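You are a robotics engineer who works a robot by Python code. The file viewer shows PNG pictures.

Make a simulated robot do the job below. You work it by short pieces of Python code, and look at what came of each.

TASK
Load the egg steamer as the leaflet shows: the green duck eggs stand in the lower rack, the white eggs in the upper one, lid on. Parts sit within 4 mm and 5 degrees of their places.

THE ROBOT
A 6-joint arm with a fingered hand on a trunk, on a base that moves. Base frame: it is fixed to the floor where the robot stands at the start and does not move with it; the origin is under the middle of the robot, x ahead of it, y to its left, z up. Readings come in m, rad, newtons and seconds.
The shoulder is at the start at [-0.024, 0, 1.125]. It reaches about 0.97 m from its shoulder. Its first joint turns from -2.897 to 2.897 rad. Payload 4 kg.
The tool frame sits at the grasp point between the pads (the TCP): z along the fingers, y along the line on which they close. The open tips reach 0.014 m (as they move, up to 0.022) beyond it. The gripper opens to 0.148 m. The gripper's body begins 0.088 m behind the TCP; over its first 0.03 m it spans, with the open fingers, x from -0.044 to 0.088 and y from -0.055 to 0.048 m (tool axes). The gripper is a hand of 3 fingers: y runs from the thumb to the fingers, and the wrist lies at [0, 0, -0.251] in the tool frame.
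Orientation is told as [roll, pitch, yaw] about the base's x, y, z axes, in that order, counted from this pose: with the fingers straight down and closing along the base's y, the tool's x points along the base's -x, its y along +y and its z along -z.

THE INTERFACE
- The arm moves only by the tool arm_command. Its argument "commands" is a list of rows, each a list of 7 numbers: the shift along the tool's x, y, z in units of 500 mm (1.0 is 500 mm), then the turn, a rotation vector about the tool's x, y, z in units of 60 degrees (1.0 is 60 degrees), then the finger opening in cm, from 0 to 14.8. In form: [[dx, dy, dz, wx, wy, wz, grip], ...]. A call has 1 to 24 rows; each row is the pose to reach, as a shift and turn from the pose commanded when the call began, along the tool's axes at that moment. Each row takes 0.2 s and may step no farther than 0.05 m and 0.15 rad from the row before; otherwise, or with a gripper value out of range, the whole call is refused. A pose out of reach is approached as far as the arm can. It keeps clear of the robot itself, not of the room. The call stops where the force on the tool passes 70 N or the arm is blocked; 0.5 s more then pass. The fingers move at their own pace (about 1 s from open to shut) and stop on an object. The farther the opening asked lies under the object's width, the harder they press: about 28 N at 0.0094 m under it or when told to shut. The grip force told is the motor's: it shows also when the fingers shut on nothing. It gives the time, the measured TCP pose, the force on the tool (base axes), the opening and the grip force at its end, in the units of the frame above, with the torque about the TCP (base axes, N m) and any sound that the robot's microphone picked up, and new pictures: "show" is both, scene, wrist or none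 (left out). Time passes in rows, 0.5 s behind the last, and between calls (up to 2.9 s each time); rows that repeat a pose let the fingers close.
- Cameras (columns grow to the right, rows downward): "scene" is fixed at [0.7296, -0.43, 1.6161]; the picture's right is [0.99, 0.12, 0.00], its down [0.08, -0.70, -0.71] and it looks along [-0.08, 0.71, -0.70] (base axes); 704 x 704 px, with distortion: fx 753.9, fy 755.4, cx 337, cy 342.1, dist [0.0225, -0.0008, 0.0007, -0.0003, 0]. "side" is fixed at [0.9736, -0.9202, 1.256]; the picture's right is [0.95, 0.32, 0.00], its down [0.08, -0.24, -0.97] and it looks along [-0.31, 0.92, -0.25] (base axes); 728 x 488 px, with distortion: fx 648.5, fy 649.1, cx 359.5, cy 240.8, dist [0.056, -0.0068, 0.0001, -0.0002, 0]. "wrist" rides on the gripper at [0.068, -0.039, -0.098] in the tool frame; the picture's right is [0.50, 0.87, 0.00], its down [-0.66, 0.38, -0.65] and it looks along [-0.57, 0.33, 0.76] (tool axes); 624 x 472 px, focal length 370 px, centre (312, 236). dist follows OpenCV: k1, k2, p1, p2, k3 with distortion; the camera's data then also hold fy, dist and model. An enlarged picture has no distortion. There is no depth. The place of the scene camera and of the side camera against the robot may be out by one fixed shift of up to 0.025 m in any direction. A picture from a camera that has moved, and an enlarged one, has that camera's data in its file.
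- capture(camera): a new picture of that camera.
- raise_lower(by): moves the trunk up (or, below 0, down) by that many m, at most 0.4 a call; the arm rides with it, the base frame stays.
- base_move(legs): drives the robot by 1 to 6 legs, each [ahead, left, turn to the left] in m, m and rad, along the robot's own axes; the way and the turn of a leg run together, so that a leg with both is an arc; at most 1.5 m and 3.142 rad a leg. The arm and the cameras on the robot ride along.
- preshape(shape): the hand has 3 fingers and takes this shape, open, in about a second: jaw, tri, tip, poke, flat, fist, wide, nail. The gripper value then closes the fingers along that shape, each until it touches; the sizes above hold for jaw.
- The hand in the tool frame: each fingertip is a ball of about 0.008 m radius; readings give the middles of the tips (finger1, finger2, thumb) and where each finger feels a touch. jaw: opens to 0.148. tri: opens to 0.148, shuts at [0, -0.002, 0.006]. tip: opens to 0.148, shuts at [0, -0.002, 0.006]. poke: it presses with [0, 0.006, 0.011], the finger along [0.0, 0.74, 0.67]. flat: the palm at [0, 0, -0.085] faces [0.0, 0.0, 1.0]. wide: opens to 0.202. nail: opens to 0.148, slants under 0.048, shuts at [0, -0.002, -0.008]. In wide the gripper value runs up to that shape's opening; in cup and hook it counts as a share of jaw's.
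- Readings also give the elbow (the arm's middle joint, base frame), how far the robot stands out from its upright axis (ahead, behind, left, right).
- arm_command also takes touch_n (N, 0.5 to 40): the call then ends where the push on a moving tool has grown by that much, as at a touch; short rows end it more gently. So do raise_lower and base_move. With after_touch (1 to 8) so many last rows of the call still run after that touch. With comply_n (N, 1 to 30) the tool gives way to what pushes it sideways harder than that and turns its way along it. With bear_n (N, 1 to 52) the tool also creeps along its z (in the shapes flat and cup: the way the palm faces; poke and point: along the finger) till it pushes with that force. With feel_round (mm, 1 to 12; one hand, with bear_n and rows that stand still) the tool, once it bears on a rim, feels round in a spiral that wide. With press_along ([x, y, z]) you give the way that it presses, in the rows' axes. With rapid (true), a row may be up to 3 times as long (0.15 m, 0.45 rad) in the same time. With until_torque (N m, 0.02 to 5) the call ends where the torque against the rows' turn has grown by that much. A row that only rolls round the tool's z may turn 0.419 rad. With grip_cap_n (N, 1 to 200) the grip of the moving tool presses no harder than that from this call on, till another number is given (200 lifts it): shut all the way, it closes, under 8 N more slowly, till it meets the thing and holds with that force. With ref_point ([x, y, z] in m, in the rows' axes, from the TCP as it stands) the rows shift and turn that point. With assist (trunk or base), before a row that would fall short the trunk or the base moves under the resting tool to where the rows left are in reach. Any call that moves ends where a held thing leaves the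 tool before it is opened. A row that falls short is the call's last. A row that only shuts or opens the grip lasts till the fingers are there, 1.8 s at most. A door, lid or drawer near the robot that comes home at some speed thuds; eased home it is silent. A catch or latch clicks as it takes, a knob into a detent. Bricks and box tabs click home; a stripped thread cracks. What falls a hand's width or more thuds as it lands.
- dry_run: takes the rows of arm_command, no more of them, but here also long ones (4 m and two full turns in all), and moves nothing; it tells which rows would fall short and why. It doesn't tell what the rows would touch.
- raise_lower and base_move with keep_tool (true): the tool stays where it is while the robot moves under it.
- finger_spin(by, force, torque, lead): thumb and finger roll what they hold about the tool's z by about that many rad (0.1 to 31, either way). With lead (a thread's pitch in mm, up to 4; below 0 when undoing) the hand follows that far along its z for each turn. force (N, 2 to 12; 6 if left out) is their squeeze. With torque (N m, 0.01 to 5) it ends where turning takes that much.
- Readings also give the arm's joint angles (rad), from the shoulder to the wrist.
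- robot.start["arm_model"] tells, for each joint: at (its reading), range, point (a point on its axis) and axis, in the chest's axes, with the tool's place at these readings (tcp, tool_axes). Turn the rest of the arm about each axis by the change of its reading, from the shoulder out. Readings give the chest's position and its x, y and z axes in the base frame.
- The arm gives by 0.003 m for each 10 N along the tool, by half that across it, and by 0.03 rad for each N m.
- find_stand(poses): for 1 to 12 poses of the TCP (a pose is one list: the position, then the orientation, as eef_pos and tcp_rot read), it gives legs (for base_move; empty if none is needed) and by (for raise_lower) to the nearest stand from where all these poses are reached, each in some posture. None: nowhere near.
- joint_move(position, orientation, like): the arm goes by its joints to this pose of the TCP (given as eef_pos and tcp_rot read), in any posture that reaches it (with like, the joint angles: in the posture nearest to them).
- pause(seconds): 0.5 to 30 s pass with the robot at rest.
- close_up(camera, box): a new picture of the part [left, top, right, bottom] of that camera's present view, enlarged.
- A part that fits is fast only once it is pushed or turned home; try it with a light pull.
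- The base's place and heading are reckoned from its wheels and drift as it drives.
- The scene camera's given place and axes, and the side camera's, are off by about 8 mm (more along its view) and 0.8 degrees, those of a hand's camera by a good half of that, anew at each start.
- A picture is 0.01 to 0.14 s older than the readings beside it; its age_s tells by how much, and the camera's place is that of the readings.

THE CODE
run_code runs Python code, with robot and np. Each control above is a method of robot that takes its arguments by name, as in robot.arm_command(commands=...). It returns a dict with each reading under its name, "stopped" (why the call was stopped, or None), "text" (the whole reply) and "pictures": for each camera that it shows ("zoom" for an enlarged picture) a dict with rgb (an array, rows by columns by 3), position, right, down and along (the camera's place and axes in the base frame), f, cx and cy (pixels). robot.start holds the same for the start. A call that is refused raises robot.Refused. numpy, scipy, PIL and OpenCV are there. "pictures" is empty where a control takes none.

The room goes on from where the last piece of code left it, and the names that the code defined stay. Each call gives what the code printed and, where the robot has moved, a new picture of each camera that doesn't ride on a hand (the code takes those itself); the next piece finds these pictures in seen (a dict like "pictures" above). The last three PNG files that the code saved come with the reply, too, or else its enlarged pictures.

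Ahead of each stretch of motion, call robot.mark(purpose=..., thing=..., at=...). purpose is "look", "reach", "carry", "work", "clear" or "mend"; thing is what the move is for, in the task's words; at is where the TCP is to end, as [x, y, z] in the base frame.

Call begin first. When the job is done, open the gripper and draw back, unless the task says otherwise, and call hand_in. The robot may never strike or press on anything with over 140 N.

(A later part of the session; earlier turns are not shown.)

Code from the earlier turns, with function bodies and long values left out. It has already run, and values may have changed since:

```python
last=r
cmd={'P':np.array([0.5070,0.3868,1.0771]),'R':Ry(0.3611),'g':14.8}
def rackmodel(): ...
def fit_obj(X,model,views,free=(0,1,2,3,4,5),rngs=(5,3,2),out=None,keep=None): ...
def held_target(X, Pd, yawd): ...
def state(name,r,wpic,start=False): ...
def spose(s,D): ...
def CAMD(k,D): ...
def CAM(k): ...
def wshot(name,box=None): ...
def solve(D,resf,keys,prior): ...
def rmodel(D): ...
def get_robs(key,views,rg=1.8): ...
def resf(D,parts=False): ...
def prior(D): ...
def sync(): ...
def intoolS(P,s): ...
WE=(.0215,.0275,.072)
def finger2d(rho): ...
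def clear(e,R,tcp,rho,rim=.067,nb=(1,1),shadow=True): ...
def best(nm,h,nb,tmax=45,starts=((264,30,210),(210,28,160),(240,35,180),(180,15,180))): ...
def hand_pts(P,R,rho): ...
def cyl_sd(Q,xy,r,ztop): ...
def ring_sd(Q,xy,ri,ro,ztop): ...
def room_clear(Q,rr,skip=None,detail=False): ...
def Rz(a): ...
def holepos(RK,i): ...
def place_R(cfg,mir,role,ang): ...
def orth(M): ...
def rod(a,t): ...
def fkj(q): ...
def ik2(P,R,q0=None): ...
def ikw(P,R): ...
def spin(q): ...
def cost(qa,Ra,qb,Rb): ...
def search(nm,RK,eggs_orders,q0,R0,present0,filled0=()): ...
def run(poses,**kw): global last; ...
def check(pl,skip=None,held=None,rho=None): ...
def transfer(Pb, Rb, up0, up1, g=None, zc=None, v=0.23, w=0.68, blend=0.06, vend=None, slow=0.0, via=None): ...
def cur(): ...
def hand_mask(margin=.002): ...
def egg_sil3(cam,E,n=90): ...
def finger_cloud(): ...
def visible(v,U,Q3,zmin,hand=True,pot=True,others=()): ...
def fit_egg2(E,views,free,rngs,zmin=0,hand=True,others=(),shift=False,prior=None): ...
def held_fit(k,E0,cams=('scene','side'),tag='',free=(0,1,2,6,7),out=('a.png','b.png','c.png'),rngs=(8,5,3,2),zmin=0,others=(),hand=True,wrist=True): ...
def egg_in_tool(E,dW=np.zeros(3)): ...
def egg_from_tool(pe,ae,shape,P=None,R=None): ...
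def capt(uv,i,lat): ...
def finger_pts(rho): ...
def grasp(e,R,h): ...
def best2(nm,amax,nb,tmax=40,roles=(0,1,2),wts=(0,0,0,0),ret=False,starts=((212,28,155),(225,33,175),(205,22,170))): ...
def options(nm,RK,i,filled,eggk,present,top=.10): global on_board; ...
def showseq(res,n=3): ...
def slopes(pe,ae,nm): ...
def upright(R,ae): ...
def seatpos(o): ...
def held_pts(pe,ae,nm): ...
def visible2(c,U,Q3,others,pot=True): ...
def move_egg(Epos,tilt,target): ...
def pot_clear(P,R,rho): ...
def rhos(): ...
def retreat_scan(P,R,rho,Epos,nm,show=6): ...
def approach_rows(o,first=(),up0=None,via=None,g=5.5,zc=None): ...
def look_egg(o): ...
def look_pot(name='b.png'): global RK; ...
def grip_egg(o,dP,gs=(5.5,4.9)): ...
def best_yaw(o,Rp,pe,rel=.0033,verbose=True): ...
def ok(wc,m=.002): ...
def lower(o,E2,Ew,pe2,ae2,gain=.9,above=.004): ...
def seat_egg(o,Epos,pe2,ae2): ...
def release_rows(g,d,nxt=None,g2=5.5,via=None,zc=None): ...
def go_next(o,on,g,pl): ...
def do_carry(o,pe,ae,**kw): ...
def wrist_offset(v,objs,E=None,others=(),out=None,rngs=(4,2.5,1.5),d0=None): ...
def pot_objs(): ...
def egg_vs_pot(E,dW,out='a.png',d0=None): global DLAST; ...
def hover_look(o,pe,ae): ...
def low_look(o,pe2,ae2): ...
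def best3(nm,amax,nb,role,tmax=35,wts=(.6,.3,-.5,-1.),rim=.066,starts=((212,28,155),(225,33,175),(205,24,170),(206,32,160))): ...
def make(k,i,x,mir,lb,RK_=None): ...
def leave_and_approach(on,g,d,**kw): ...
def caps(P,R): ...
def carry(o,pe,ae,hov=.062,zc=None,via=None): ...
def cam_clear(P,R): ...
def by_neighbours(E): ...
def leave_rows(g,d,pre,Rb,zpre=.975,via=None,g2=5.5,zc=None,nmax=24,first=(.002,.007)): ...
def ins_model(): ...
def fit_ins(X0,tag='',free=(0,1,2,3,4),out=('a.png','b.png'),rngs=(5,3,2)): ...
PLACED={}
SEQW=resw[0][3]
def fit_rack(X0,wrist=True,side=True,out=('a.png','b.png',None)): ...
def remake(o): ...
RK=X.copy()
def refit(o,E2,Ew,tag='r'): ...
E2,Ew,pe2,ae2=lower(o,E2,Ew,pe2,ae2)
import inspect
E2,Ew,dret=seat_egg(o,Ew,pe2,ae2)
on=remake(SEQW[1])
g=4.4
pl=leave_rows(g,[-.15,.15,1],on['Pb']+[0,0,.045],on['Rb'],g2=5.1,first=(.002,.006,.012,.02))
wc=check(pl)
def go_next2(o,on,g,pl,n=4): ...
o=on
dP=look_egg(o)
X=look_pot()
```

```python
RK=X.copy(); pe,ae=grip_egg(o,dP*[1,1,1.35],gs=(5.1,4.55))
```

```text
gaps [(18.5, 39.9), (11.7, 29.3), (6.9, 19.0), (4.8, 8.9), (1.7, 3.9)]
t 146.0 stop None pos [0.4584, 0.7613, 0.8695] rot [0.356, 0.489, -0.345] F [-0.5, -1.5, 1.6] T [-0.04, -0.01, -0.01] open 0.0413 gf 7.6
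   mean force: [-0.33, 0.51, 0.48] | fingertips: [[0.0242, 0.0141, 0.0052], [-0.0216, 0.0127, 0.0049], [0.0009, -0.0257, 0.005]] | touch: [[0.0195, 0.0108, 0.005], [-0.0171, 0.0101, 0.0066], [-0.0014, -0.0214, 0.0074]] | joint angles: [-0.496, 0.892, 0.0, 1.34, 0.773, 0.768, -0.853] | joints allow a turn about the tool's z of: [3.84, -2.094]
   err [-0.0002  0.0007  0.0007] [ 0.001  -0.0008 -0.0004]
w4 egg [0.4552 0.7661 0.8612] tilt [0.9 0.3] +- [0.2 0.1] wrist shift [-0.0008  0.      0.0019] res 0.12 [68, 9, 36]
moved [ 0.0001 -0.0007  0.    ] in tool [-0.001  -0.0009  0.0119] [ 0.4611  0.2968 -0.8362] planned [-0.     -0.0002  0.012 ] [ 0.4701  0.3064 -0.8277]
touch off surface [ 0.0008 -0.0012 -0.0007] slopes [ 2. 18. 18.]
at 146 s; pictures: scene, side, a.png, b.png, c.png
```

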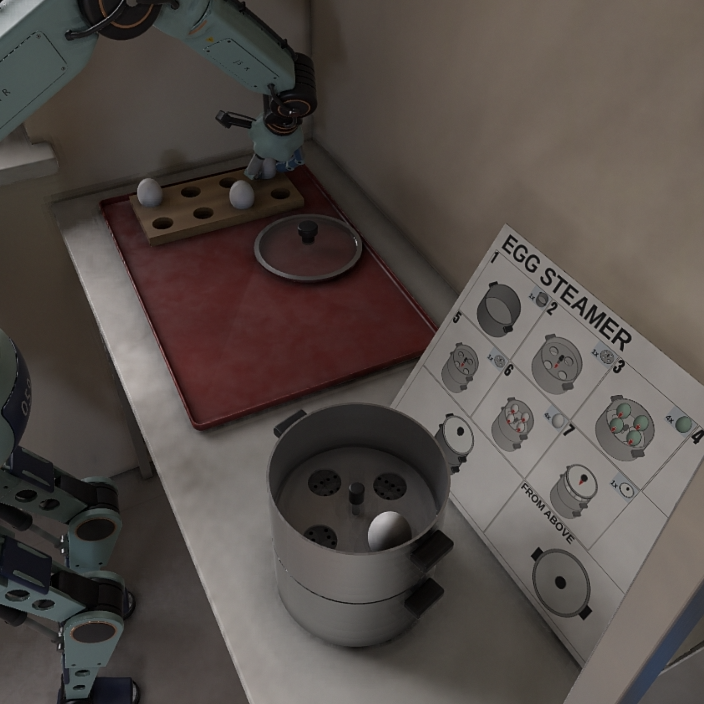

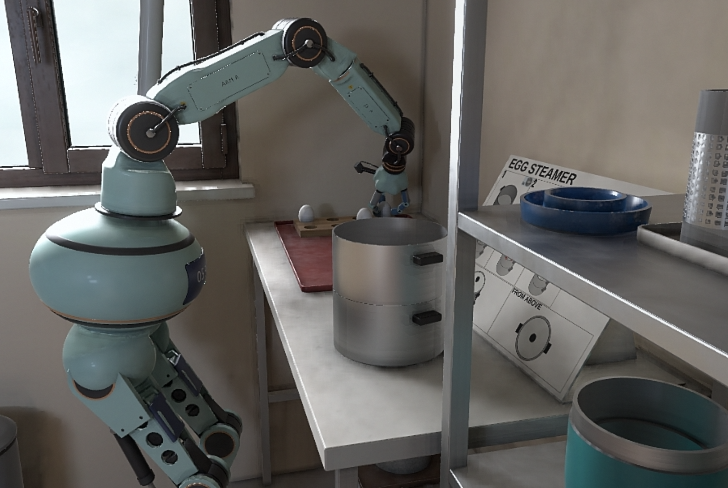

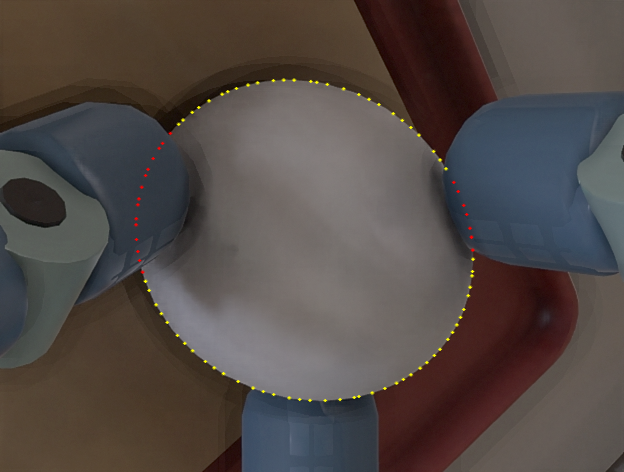

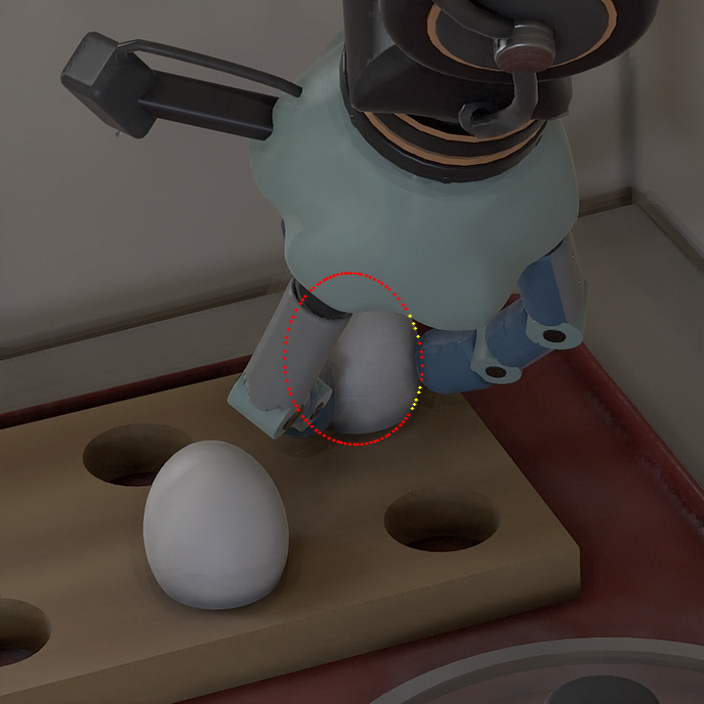

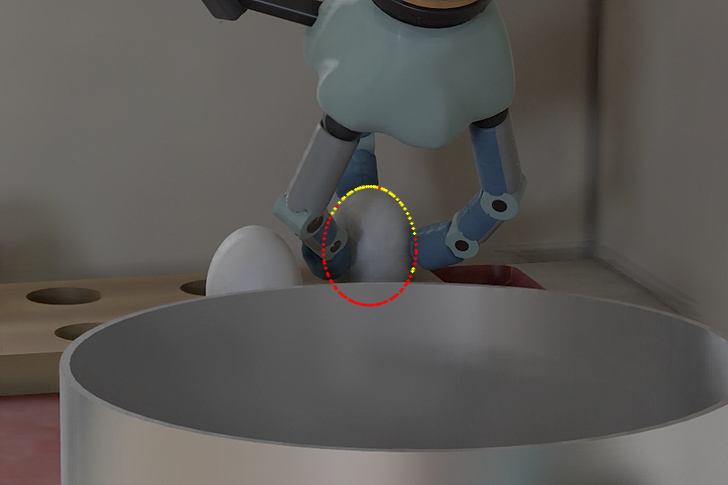

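```python
res=do_carry(o,pe,ae,hov=.065)
if res: E2,Ew,pe2,ae2=res
```

```text
yaw -1.5 held {'wall': 4.0, 'knob': 2.8, 'floor': 4.9, 'egg3': 4.4} open {'wall': 1.4, 'knob': 3.7, 'floor': 4.1, 'egg3': 4.5}
rows 23 step 0.045 turn 0.056 dq [0.09 0.09 0.   0.11 0.04 0.05 0.06] J6min 0.77 J7 -1.05 -0.72 q end [ 0.85  0.68  0.    1.29  0.72  1.26 -0.98]
   near {'board': -3, 'w2': 12, 'pot': 19}
t 151.0 stop None pos [0.73, 0.0361, 1.0289] rot [0.343, 0.482, -1.276] F [0.7, 0.5, -0.9] T [-0.01, 0.01, 0.02] open 0.0402 gf 7.0
   fingertips: [[0.0222, 0.0132, 0.0055], [-0.0216, 0.0127, 0.0049], [0.0, -0.025, 0.0039]] | touch: [[0.0171, 0.0108, 0.0052], [-0.0165, 0.0098, 0.0063], [-0.001, -0.018, 0.0069]] | joint angles: [0.848, 0.681, 0.0, 1.295, 0.723, 1.257, -0.99] | joints allow a turn about the tool's z of: [3.84, -1.92]
   err [ 0.0003 -0.0009 -0.0009] [ 0.0031 -0.0008  0.001 ]
w4 egg [0.7321 0.0405 1.0168] tilt [ 4.5 -1.4] +- [0.2 0.2] wrist shift [-0.0005 -0.0013  0.0011] res 0.2 [64, 0, 47]
in tool [-0.0021 -0.0006  0.0141] [ 0.4012  0.2645 -0.877 ]
wrist offset [-0.0011  0.0002  0.0008  0.0069 -0.0006 -0.0009] res 0.17 inliers 111 [23, 39, 18, 48, 5]
egg by wrist+pot [0.7315 0.0427 1.0166] by fixed [0.7321 0.0405 1.0168]
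target [0.7314 0.0422 0.9541]
at 151 s; pictures: scene, side, b.png, c.png, a.png
```

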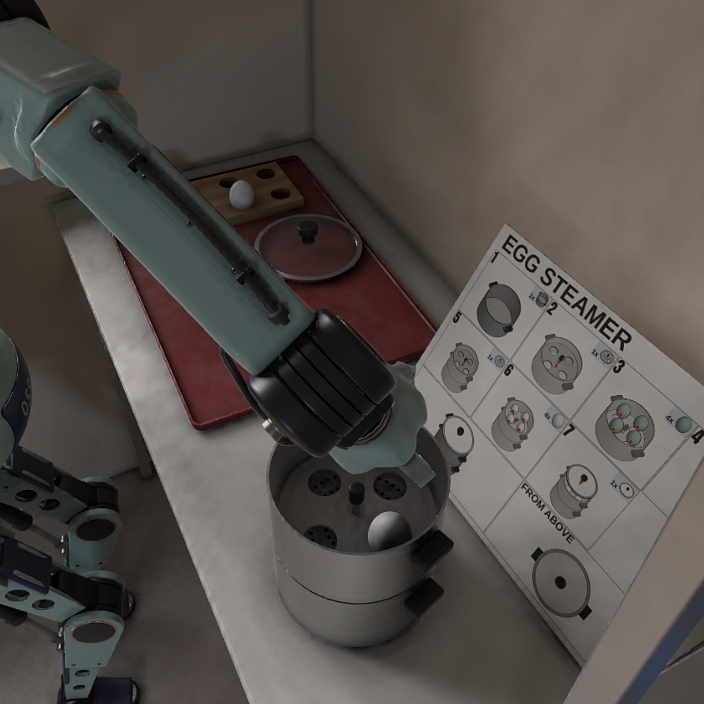

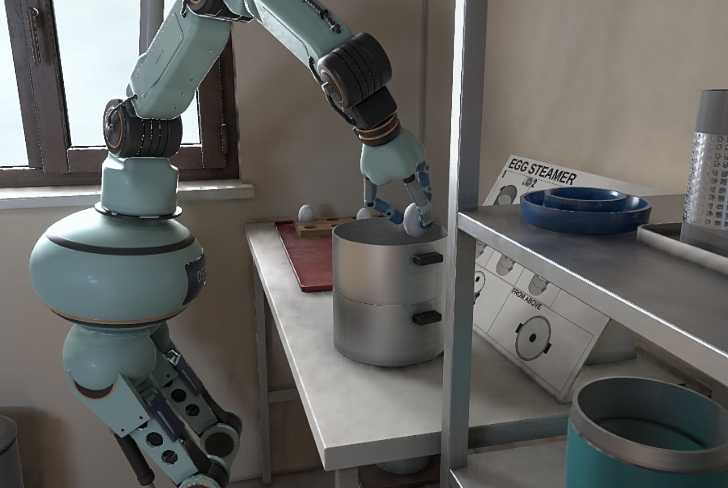

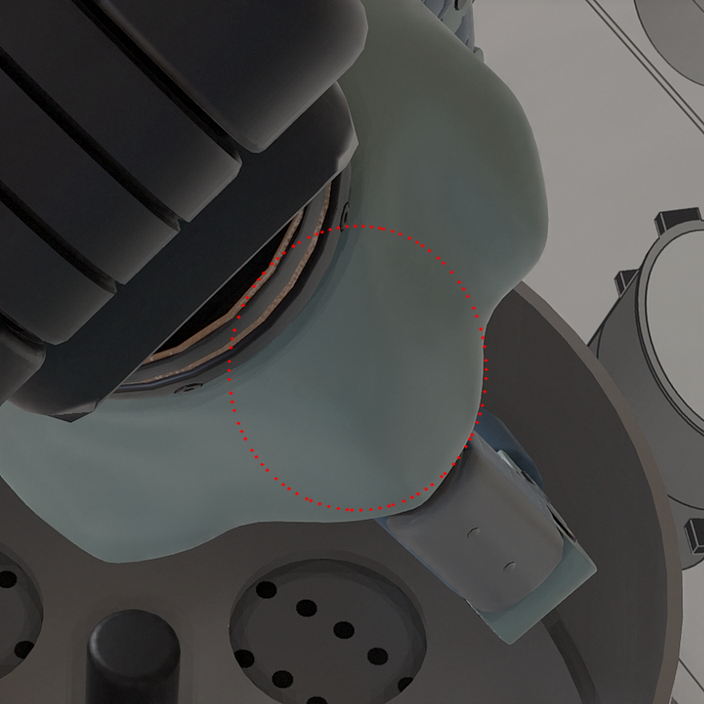

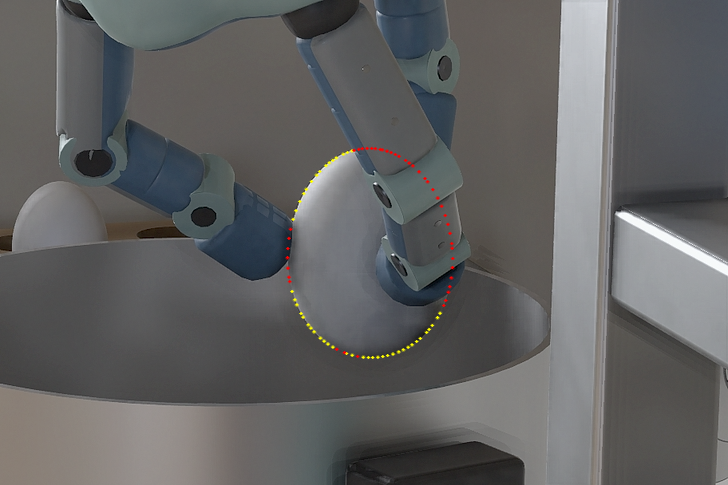

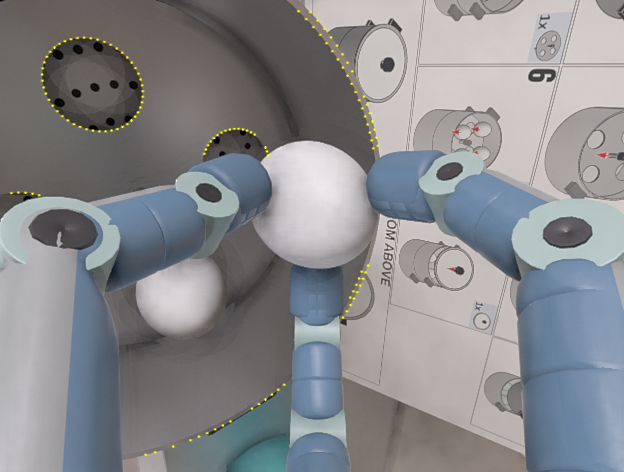

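```python
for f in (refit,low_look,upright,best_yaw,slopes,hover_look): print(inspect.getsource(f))
slopes(pe2,ae2,'w')
E2b,pe2b,ae2b=refit(o,E2,Ew)
print(E2b,pe2b,ae2b); slopes(pe2b,ae2b,'w')
```

```text
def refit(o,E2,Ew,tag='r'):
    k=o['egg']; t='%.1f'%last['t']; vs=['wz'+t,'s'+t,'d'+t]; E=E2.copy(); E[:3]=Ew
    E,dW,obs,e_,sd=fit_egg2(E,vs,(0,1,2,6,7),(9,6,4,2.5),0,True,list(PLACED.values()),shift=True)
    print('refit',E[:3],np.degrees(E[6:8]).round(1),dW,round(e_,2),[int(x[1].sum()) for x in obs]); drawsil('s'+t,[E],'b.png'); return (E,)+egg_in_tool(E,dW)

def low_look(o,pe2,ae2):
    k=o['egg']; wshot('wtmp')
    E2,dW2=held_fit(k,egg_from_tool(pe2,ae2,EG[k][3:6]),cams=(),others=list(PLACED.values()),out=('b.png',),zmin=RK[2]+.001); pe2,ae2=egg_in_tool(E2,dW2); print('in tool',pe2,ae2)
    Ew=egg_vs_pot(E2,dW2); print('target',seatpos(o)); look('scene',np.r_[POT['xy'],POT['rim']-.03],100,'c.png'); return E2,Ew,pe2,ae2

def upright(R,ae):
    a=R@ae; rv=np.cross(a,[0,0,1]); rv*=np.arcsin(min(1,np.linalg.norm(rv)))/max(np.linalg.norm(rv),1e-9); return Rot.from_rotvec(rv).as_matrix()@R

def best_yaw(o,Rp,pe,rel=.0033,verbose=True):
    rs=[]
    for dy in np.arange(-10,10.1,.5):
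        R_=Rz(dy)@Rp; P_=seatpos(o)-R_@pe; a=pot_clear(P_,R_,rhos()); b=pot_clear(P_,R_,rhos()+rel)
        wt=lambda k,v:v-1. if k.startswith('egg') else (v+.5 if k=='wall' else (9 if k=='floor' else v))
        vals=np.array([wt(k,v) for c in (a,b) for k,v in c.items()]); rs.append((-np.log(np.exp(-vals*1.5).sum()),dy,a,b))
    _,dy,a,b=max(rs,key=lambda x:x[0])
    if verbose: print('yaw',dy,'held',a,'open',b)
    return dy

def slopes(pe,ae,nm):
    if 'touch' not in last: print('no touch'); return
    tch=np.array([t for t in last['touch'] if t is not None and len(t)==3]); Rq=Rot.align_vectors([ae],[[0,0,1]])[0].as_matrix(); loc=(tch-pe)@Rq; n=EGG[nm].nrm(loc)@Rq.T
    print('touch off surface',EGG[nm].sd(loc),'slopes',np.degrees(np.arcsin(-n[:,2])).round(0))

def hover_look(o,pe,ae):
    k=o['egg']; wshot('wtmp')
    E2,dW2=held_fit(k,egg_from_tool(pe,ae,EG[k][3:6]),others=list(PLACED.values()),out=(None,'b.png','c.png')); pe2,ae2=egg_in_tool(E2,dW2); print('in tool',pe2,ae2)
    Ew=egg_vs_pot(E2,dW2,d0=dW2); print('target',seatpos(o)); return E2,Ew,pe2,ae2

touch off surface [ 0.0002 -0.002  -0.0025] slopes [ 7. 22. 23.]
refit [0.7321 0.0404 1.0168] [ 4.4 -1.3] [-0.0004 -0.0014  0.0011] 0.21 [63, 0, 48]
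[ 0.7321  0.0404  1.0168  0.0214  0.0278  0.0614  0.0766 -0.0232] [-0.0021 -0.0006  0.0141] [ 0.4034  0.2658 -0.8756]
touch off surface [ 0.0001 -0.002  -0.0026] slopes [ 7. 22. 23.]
at 151 s; pictures: b.png
```

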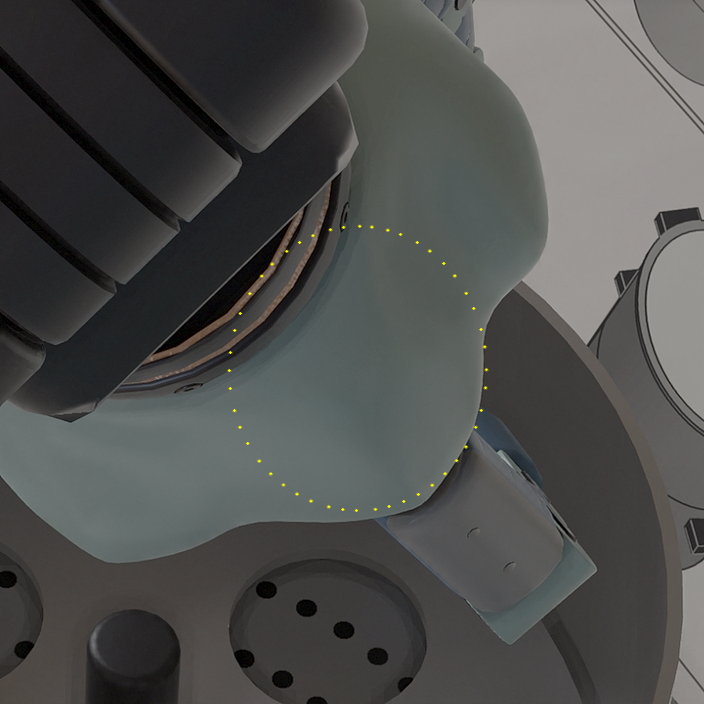

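```python
Rp=upright(cmd['R'],ae2); dy=best_yaw(o,Rp,pe2)
print(rhos(), 'lean',np.degrees(np.arccos(-Rp[2,2])))
R_=Rz(dy)@Rp; P_=seatpos(o)-R_@pe2
for dz in (0,.004,.01,.02,.03,.04,.05,.06): print(dz,pot_clear(P_+[0,0,dz],R_,rhos()))
q,err=ik2(P_,R_,np.array(last['joint angles'],float)); print(q,err)
```

```text
yaw 0.5 held {'wall': 4.1, 'knob': 3.6, 'floor': 8.5, 'egg3': 8.2} open {'wall': 1.4, 'knob': 4.5, 'floor': 7.8, 'egg3': 8.1}
[0.0258 0.0251 0.025 ] lean 28.721862311526863
0 {'wall': 4.1, 'knob': 3.6, 'floor': 8.5, 'egg3': 8.2}
0.004 {'wall': 4.1, 'knob': 3.8, 'floor': 12.5, 'egg3': 10.3}
0.01 {'wall': 4.1, 'knob': 4.9, 'floor': 18.5, 'egg3': 13.6}
0.02 {'wall': 4.1, 'knob': 8.3, 'floor': 28.5, 'egg3': 19.2}
0.03 {'wall': 5.7, 'knob': 11.8, 'floor': 38.5, 'egg3': 24.3}
0.04 {'wall': 9.7, 'knob': 17.6, 'floor': 48.5, 'egg3': 30.4}
0.05 {'wall': 16.8, 'knob': 24.6, 'floor': 58.5, 'egg3': 37.3}
0.06 {'wall': 25.4, 'knob': 32.7, 'floor': 68.5, 'egg3': 44.9}
[ 0.8093  0.7356  0.      1.3431  0.6725  1.1204 -1.0124] 1.4522694429996382e-05
at 151 s; pictures: none, as the robot has not moved
```

```python
E2[:3]=Ew*.8+E2[:3]*.2
E2,Ew,pe2,ae2=lower(o,E2,Ew,pe2,ae2); slopes(pe2,ae2,'w')
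```

```text
yaw 0.5 held {'wall': 4.1, 'knob': 3.6, 'floor': 8.5, 'egg3': 8.2} open {'wall': 1.4, 'knob': 4.5, 'floor': 7.8, 'egg3': 8.1}
t 152.4 stop None pos [0.729, 0.0375, 0.9716] rot [0.295, 0.424, -1.287] F [-0.3, 0.3, -0.9] T [-0.02, -0.01, 0.0] open 0.0403 gf 7.4
   fingertips: [[0.0222, 0.0132, 0.0055], [-0.0216, 0.0127, 0.0049], [0.0, -0.025, 0.0039]] | touch: [[0.0165, 0.0109, 0.0062], [-0.0173, 0.0096, 0.007], [-0.0009, -0.0193, 0.0077]] | joint angles: [0.813, 0.737, 0.0, 1.335, 0.677, 1.136, -1.012] | joints allow a turn about the tool's z of: [4.014, -1.92]
   err [-0.0008 -0.0002 -0.0001] [0.0068 0.0027 0.0022]
w4 egg [0.7316 0.0414 0.9567] tilt [0.6 0.8] +- [0.2 0.2] wrist shift [0. 0. 0.] res 0.1 [56]
in tool [-0.0023 -0.0005  0.0143] [ 0.3989  0.2755 -0.8746]
wrist offset [-0.0003  0.0012  0.0021  0.0002  0.0017 -0.0022] res 0.11 inliers 92 [37, 34, 31]
egg by wrist+pot [0.7311 0.0425 0.9587] by fixed [0.7316 0.0414 0.9567]
target [0.7314 0.0422 0.9541]
touch off surface [-0.0003 -0.0019 -0.0015] slopes [ 5. 21. 21.]
at 152 s; pictures: scene, side, b.png, a.png, c.png
```

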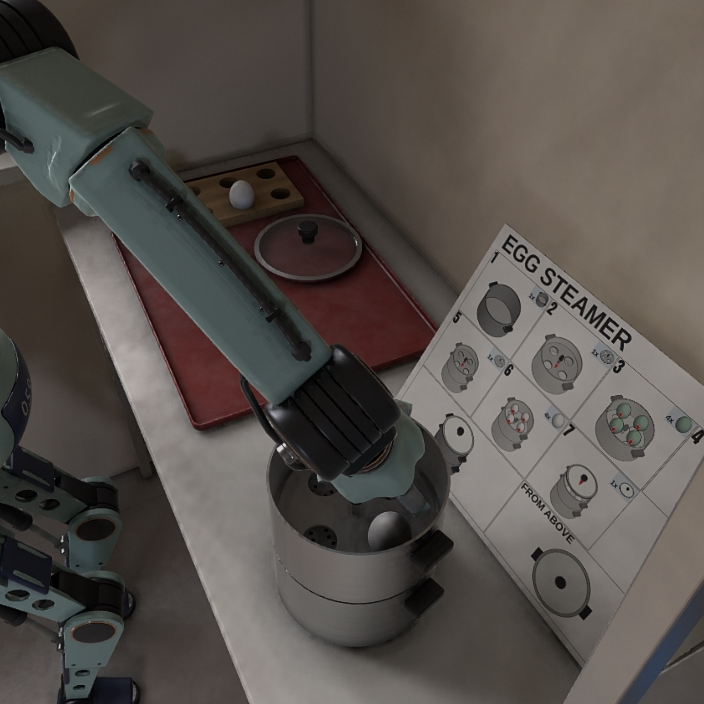

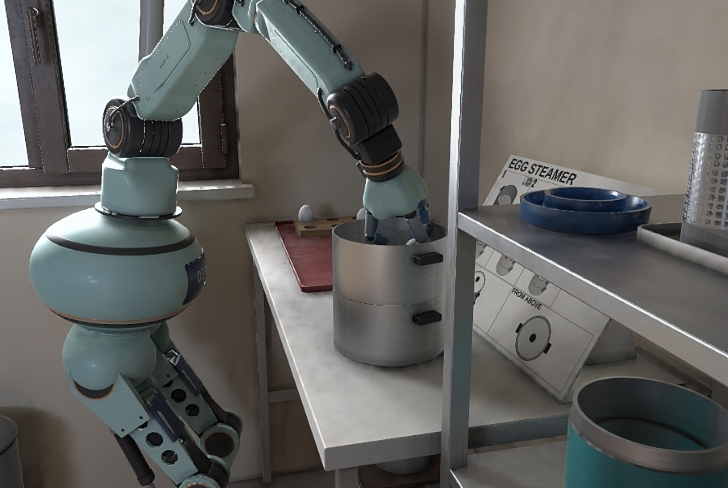

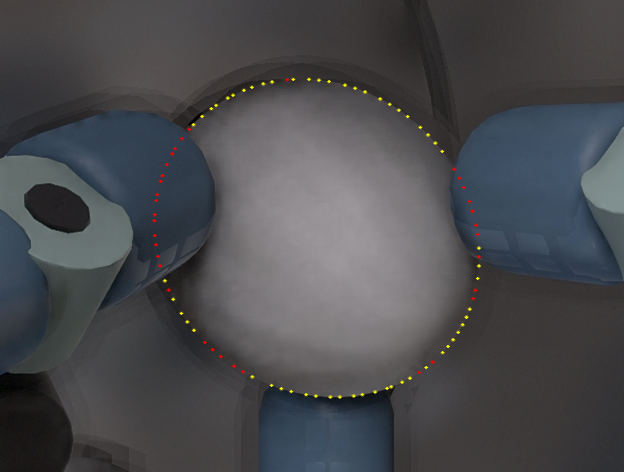

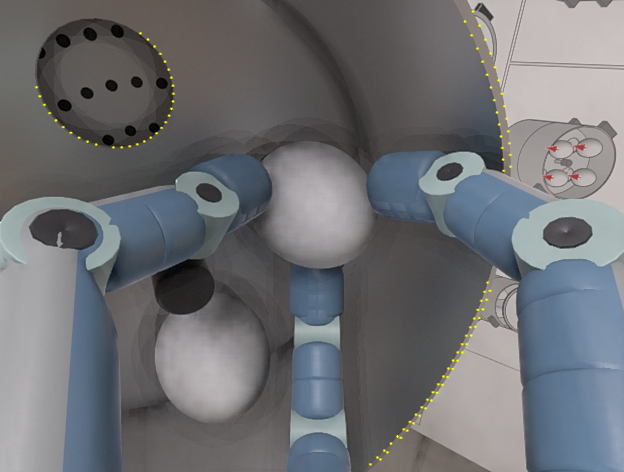

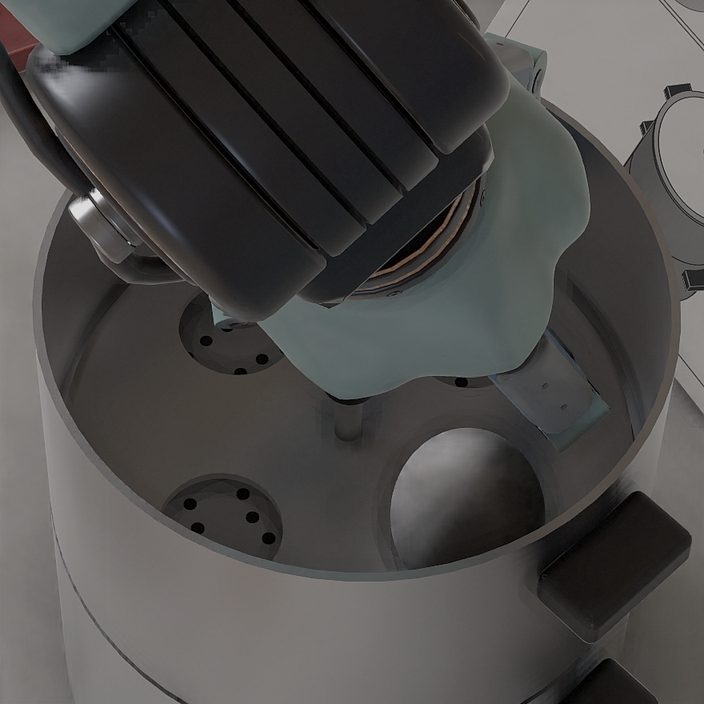

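```python
E2,Ew,dret=seat_egg(o,Ew,pe2,ae2)
```

```text
t 153.8 stop stopped in row 4: the force on the tool changed by as much as was asked; the commanded pose now lies on the row's line, as far along as the tool got pos [0.7292, 0.0362, 0.9674] rot [0.295, 0.423, -1.289] F [0.6, -1.1, 0.1] T [-0.01, 0.0, -0.02] open 0.0403 gf 8.0
   fingertips: [[0.0222, 0.0132, 0.0055], [-0.0216, 0.0127, 0.0049], [0.0, -0.025, 0.0039]] | touch: [[0.0171, 0.0107, 0.0067], [-0.017, 0.0107, 0.0068], [-0.0008, -0.019, 0.0078]] | joint angles: [0.813, 0.742, 0.0, 1.337, 0.679, 1.131, -1.016] | joints allow a turn about the tool's z of: [4.014, -1.92] | stopped in row 4: the force on the tool changed by as much as was asked; the commanded pose now lies on the row's line, as far along as the tool got
   err [-0.0009 -0.0012  0.    ] [0.0059 0.0024 0.0002]
stopped at [0.     0.     0.0003]
w4 egg [0.7317 0.0409 0.9536] tilt [0.6 1. ] +- [0.2 0.3] wrist shift [0. 0. 0.] res 0.11 [55]
in tool [-0.0022 -0.0003  0.0143] [ 0.3964  0.2791 -0.8746]
wrist offset [-0.0006  0.0015  0.0002  0.0011 -0.0022 -0.0054] res 0.11 inliers 90 [33, 31, 34]
egg by wrist+pot [0.7313 0.0421 0.954 ] by fixed [0.7317 0.0409 0.9536]
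target [0.7314 0.0422 0.9541]
{'wall': 0.6, 'knob': 5.0, 'floor': 7.4, 'egg3': 7.7}
  dir [-0.4 -0.5] room 1.8 egg 1.6
  dir [-0.5 -0.6] room 1.6 egg 1.7
  dir [-0.3 -0.4] room 1.6 egg 1.6
  dir [-0. -0.] room 0.6 egg 1.3
at 154 s; pictures: scene, side, b.png, a.png
```

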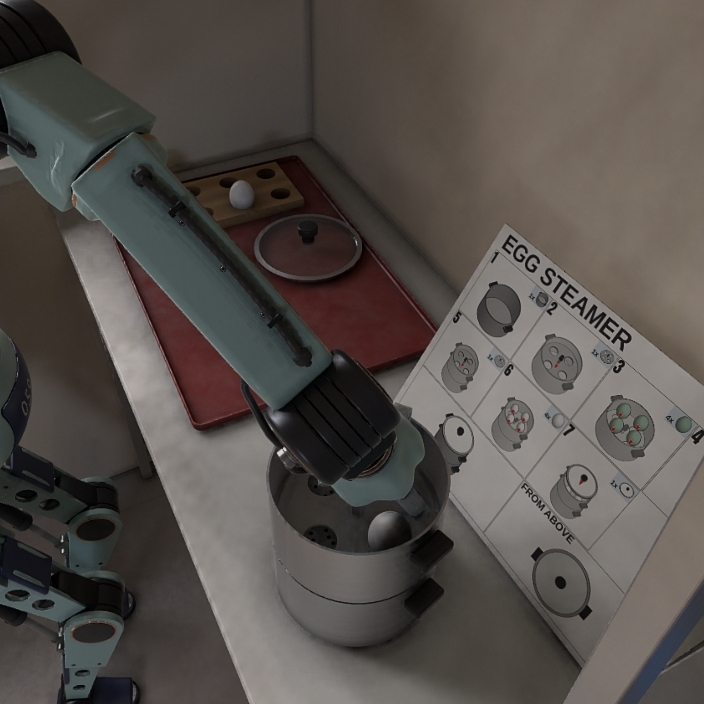

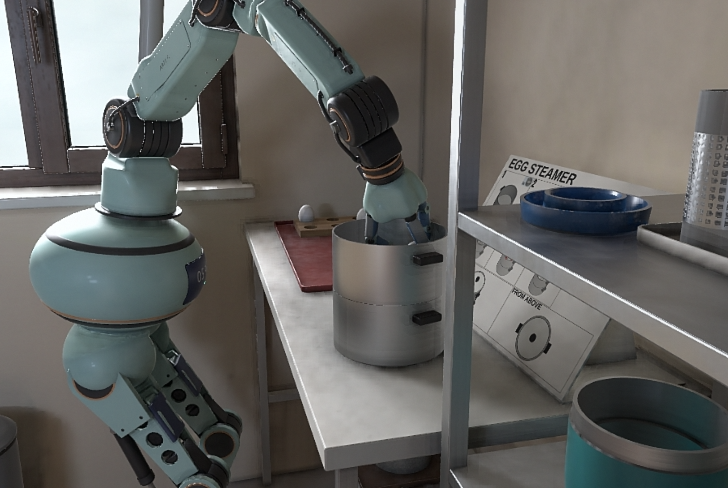

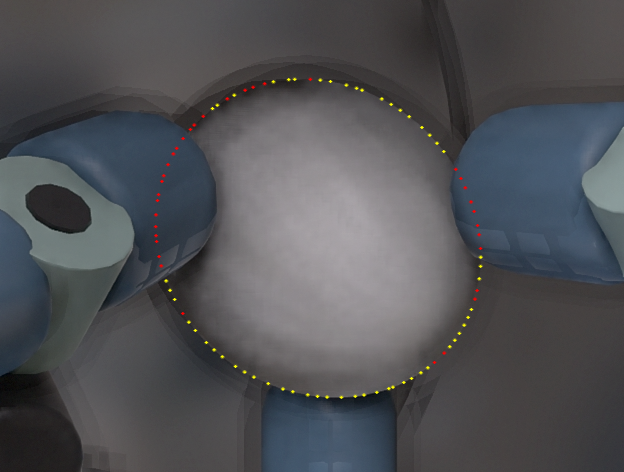

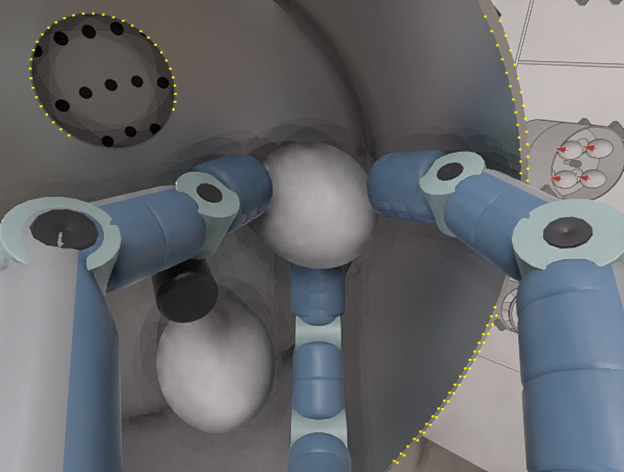

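```python
PLACED[o['hole']]=np.r_[seatpos(o),WE,0,0]
on=remake(SEQW[2]); print({k:(np.round(v,4).tolist() if isinstance(v,np.ndarray) and v.ndim==1 else v) for k,v in on.items() if not (isinstance(v,np.ndarray) and v.ndim==2)})
g=4.42
pl=leave_rows(g,[-.2,-.25,1],on['Pb']+[0,0,.045],on['Rb'],g2=5.1,first=(.002,.006,.012,.02),nmax=28); print(len(pl)); wc=check(pl); print(wc)
for P,R,gg in pl: print(np.round(P,4),gg)
```

```text
w3 1 lean 32 344 qb [-0.78  0.85  0.    1.44  0.2   1.19  0.44] q [ 0.64  0.92  0.    0.96  0.07  1.66 -0.07] hover q [ 0.65  0.84  0.    0.82  0.07  1.88 -0.07] [15. 16.  0.] {'board': 5}
{'egg': 'w3', 'hole': 1, 'mir': 1, 'cfg': [331.7298, 28.7373, 154.3916], 'h': np.float64(0.005828351686911551), 'P': [0.6662, 0.0358, 0.9647], 'q': [0.6413, 0.9186, 0.0, 0.9563, 0.072, 1.6628, -0.074], 'Pb': [0.2765, 0.654, 0.872], 'qb': [-0.7813, 0.8451, 0.0, 1.4427, 0.1961, 1.1872, 0.44], 'ld': np.float64(343.9378685532165), 'lb': 32, 'rho': [0.0294, 0.0272, 0.028], 'tcp': [0.004, -0.0024, 0.0106], 'el': [14.5784, 16.3283, 0.1665]}
27
rows 27 step 0.043 turn 0.062 dq [0.12 0.1  0.   0.13 0.05 0.07 0.12] J6min 0.97 J7 -1.02 0.47 q end [-0.79  0.77  0.    1.45  0.19  1.26  0.46]
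   near {'wallL': 21, 'w3': 22, 'pot': 1}
{'wallL': 0.021143458968164292, 'wallR': 0.1513697471287993, 'board': 0.04927722905324171, 'w3': 0.02206322401649497, 'w2': 0.08922289228547271, 'lid': 0.18018062650880118, 'leaf': 0.1340405609754466, 'post': 0.17996469799999124, 'pot': 0.0010015996621031281}
[0.7297 0.0369 0.9694] 4.42
[0.7289 0.0359 0.9734] 4.42
[0.7277 0.0344 0.9794] 4.42
[0.7261 0.0324 0.9874] 4.42
[0.7249 0.0309 0.9992] 4.42
[0.7247 0.0307 1.0305] 4.42
[0.7151 0.044  1.0676] 5.1
[0.6911 0.0774 1.0682] 5.1
[0.6664 0.1117 1.0627] 5.1
[0.6418 0.146  1.0571] 5.1
[0.6171 0.1803 1.0516] 5.1
[0.5925 0.2145 1.046 ] 5.1
[0.5689 0.2473 1.0408] 5.1
[0.5443 0.2815 1.0352] 5.1
[0.5196 0.3158 1.0297] 5.1
[0.495  0.3501 1.0241] 5.1
[0.4703 0.3844 1.0186] 5.1
[0.4457 0.4187 1.013 ] 5.1
[0.421  0.4529 1.0075] 5.1
[0.3975 0.4857 1.0022] 5.1
[0.3729 0.52   0.9967] 5.1
[0.3482 0.5542 0.9911] 5.1
[0.3236 0.5885 0.9856] 5.1
[0.2989 0.6228 0.98  ] 5.1
[0.2795 0.6498 0.9592] 5.1
[0.2765 0.654  0.9287] 5.1
[0.2765 0.654  0.917 ] 5.1
at 154 s; pictures: none, as the robot has not moved
```

```python
P,R=on['Pb'],on['Rb']
pts,rr=hand_pts(P,R,.034); 
for z in (-.15,-.2,-.251): 
    w=P+R@[0,0,z]; print(w,{k:round(v,3) for k,v in room_clear(w[None],np.array([.065]),None,True).items() if v<.15})
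d=[room_clear(p[None],np.array([r_]),None,True)['wallL'] for p,r_ in zip(pts,rr)]; i=int(np.argmin(d)); print(d[i],(pts[i]-P)@R,rr[i])
```

```text
[0.3377 0.6922 1.0035] {'wallL': 0.053, 'board': 0.094, 'w3': 0.071, 'w2': 0.082}
[0.358  0.7049 1.0474] {'wallL': 0.053, 'board': 0.138, 'w3': 0.121, 'w2': 0.112}
[0.3788 0.7179 1.0921] {'wallL': 0.054, 'w3': 0.145, 'w2': 0.121}
0.021143458968164292 [ 0.077  -0.0445 -0.117 ] 0.021
at 154 s; pictures: none, as the robot has not moved
```

```python
ok(wc,0)
r=go_next2(o,on,g,pl); o=on; dP=look_egg(o); X=look_pot(); print(X,RK)
```

```text
t 155.5 stop None pos [0.7255, 0.0331, 0.9868] rot [0.295, 0.423, -1.289] F [0.2, 0.8, 0.5] T [-0.01, 0.01, 0.01] open 0.0434 gf 0.0
   fingertips: [[0.0255, 0.0156, 0.0063], [-0.0253, 0.0148, 0.006], [-0.0001, -0.0285, 0.0053]] | joint angles: [0.824, 0.71, 0.0, 1.333, 0.668, 1.162, -1.0] | joints allow a turn about the tool's z of: [4.014, -1.92]
   err [-0.0006  0.0007 -0.0006] [0.0059 0.0024 0.0002]
t 160.5 stop None pos [0.2763, 0.6556, 0.9182] rot [-0.499, 0.021, -0.973] F [1.0, -0.2, -0.6] T [-0.02, 0.02, 0.04] open 0.0518 gf 0.0
   fingertips: [[0.0293, 0.0167, 0.0058], [-0.0294, 0.0169, 0.0054], [0.0003, -0.0336, 0.0063]] | joint angles: [-0.791, 0.766, 0.0, 1.442, 0.192, 1.262, 0.466] | joints allow a turn about the tool's z of: [2.443, -3.316]
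   err [-0.0002  0.0016  0.0012] [ 0.0001 -0.0025 -0.0015]
w3 seen off by [ 0.0006  0.0004 -0.0015] state-cmd [-0.      0.0015  0.0014] rot [-0.0006 -0.0022 -0.0008] -> correction [ 0.0006 -0.0011 -0.0029] res 0.04 72
rim [0.6994 0.0062] 0.1
 egg 3 [ 0.7352 -0.0268  0.9541] tilt [-1.6 -1.6] [0.8 0.5] 0.06 53
 egg 0 [0.7309 0.0427 0.9541] tilt [-1.4 -1.4] [0.4 0.3] 0.1 64
fit [0.6986 0.0059 0.9377] tilt deg [0. 0.] yaw 48.54 res 0.11 54
[0.6986 0.0059 0.9377 0.     0.     0.8472] [0.6988 0.0056 0.9377 0.     0.     0.8435]
at 161 s; pictures: scene, side, a.png, b.png
```

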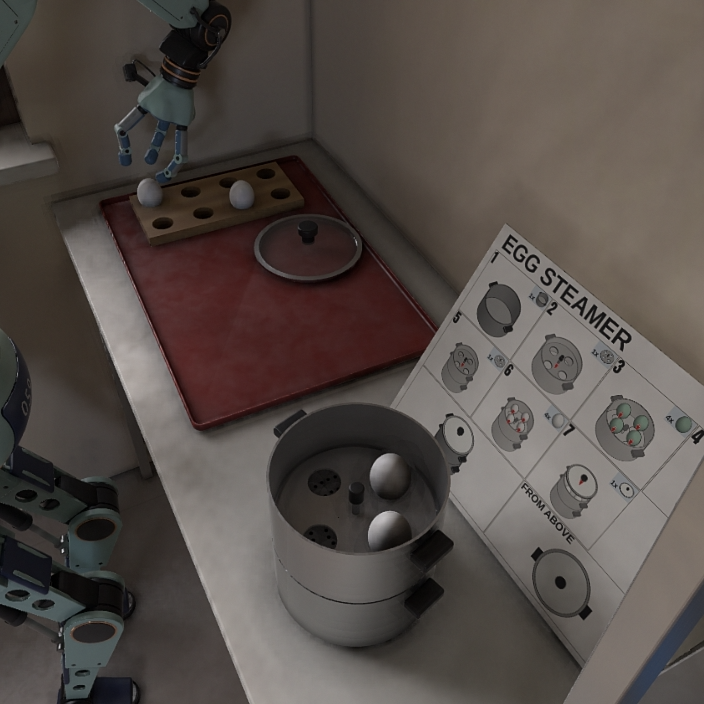

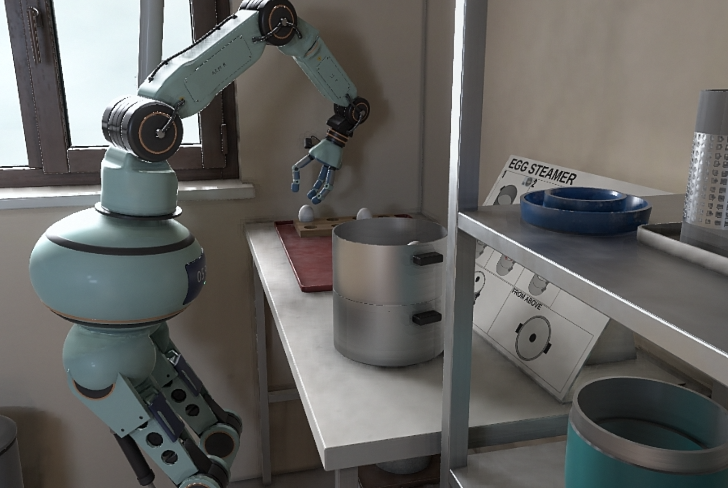

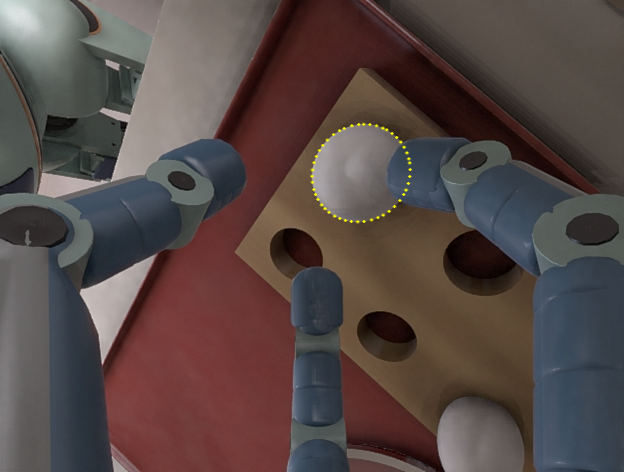

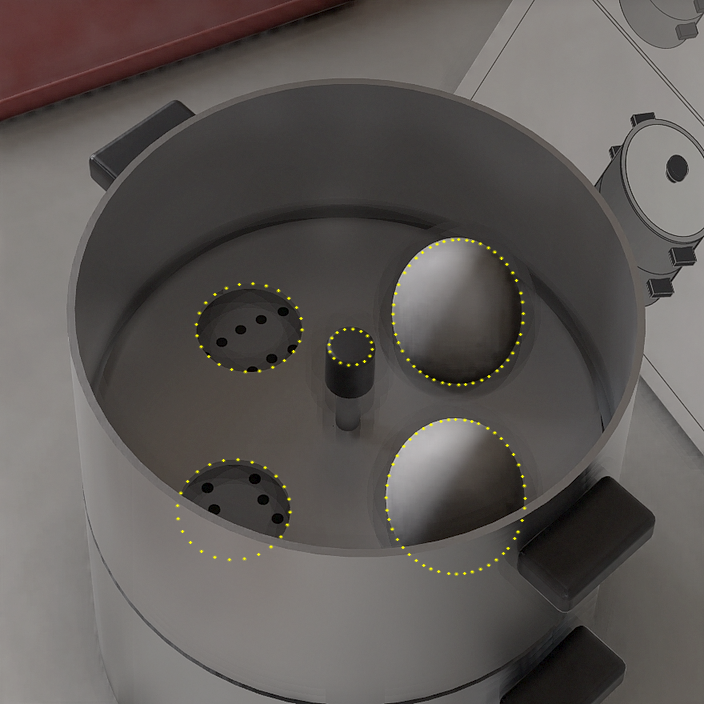

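```python
RK=X.copy(); pe,ae=grip_egg(o,dP*[1,1,1.55],gs=(5.1,4.55))
```

```text
gaps [(21.9, 20.1), (14.3, 20.3), (8.2, 20.5), (4.8, 11.4), (1.5, 6.2)]
t 162.7 stop None pos [0.2767, 0.654, 0.8706] rot [-0.497, 0.021, -0.975] F [0.3, 0.6, 0.7] T [0.02, 0.02, -0.04] open 0.0369 gf 6.0
   mean force: [0.07, 0.42, 0.14] | fingertips: [[0.0227, 0.0137, 0.0056], [-0.0214, 0.0132, 0.006], [0.0, -0.0276, 0.0056]] | touch: [[0.0191, 0.0101, 0.0089], [-0.0154, 0.0106, 0.0071], [0.0011, -0.0212, 0.0057]] | joint angles: [-0.782, 0.846, 0.0, 1.442, 0.195, 1.183, 0.443] | joints allow a turn about the tool's z of: [2.443, -3.316]
   err [-0.0003  0.0009  0.0017] [ 0.0012 -0.0041 -0.0035]
w3 egg [0.2723 0.6523 0.8616] tilt [0.4 0.6] +- [0.2 0.1] wrist shift [-0.0004 -0.      0.0013] res 0.12 [72, 43, 43]
moved [ 0.0002 -0.0003  0.0002] in tool [0.0008 0.0008 0.0115] [ 0.0103 -0.4733 -0.8808] planned [0.0011 0.0012 0.0114] [ 0.0223 -0.4803 -0.8768]
touch off surface [-0.001  -0.0021 -0.0003] slopes [12. 17.  2.]
at 163 s; pictures: scene, side, a.png, b.png, c.png
```

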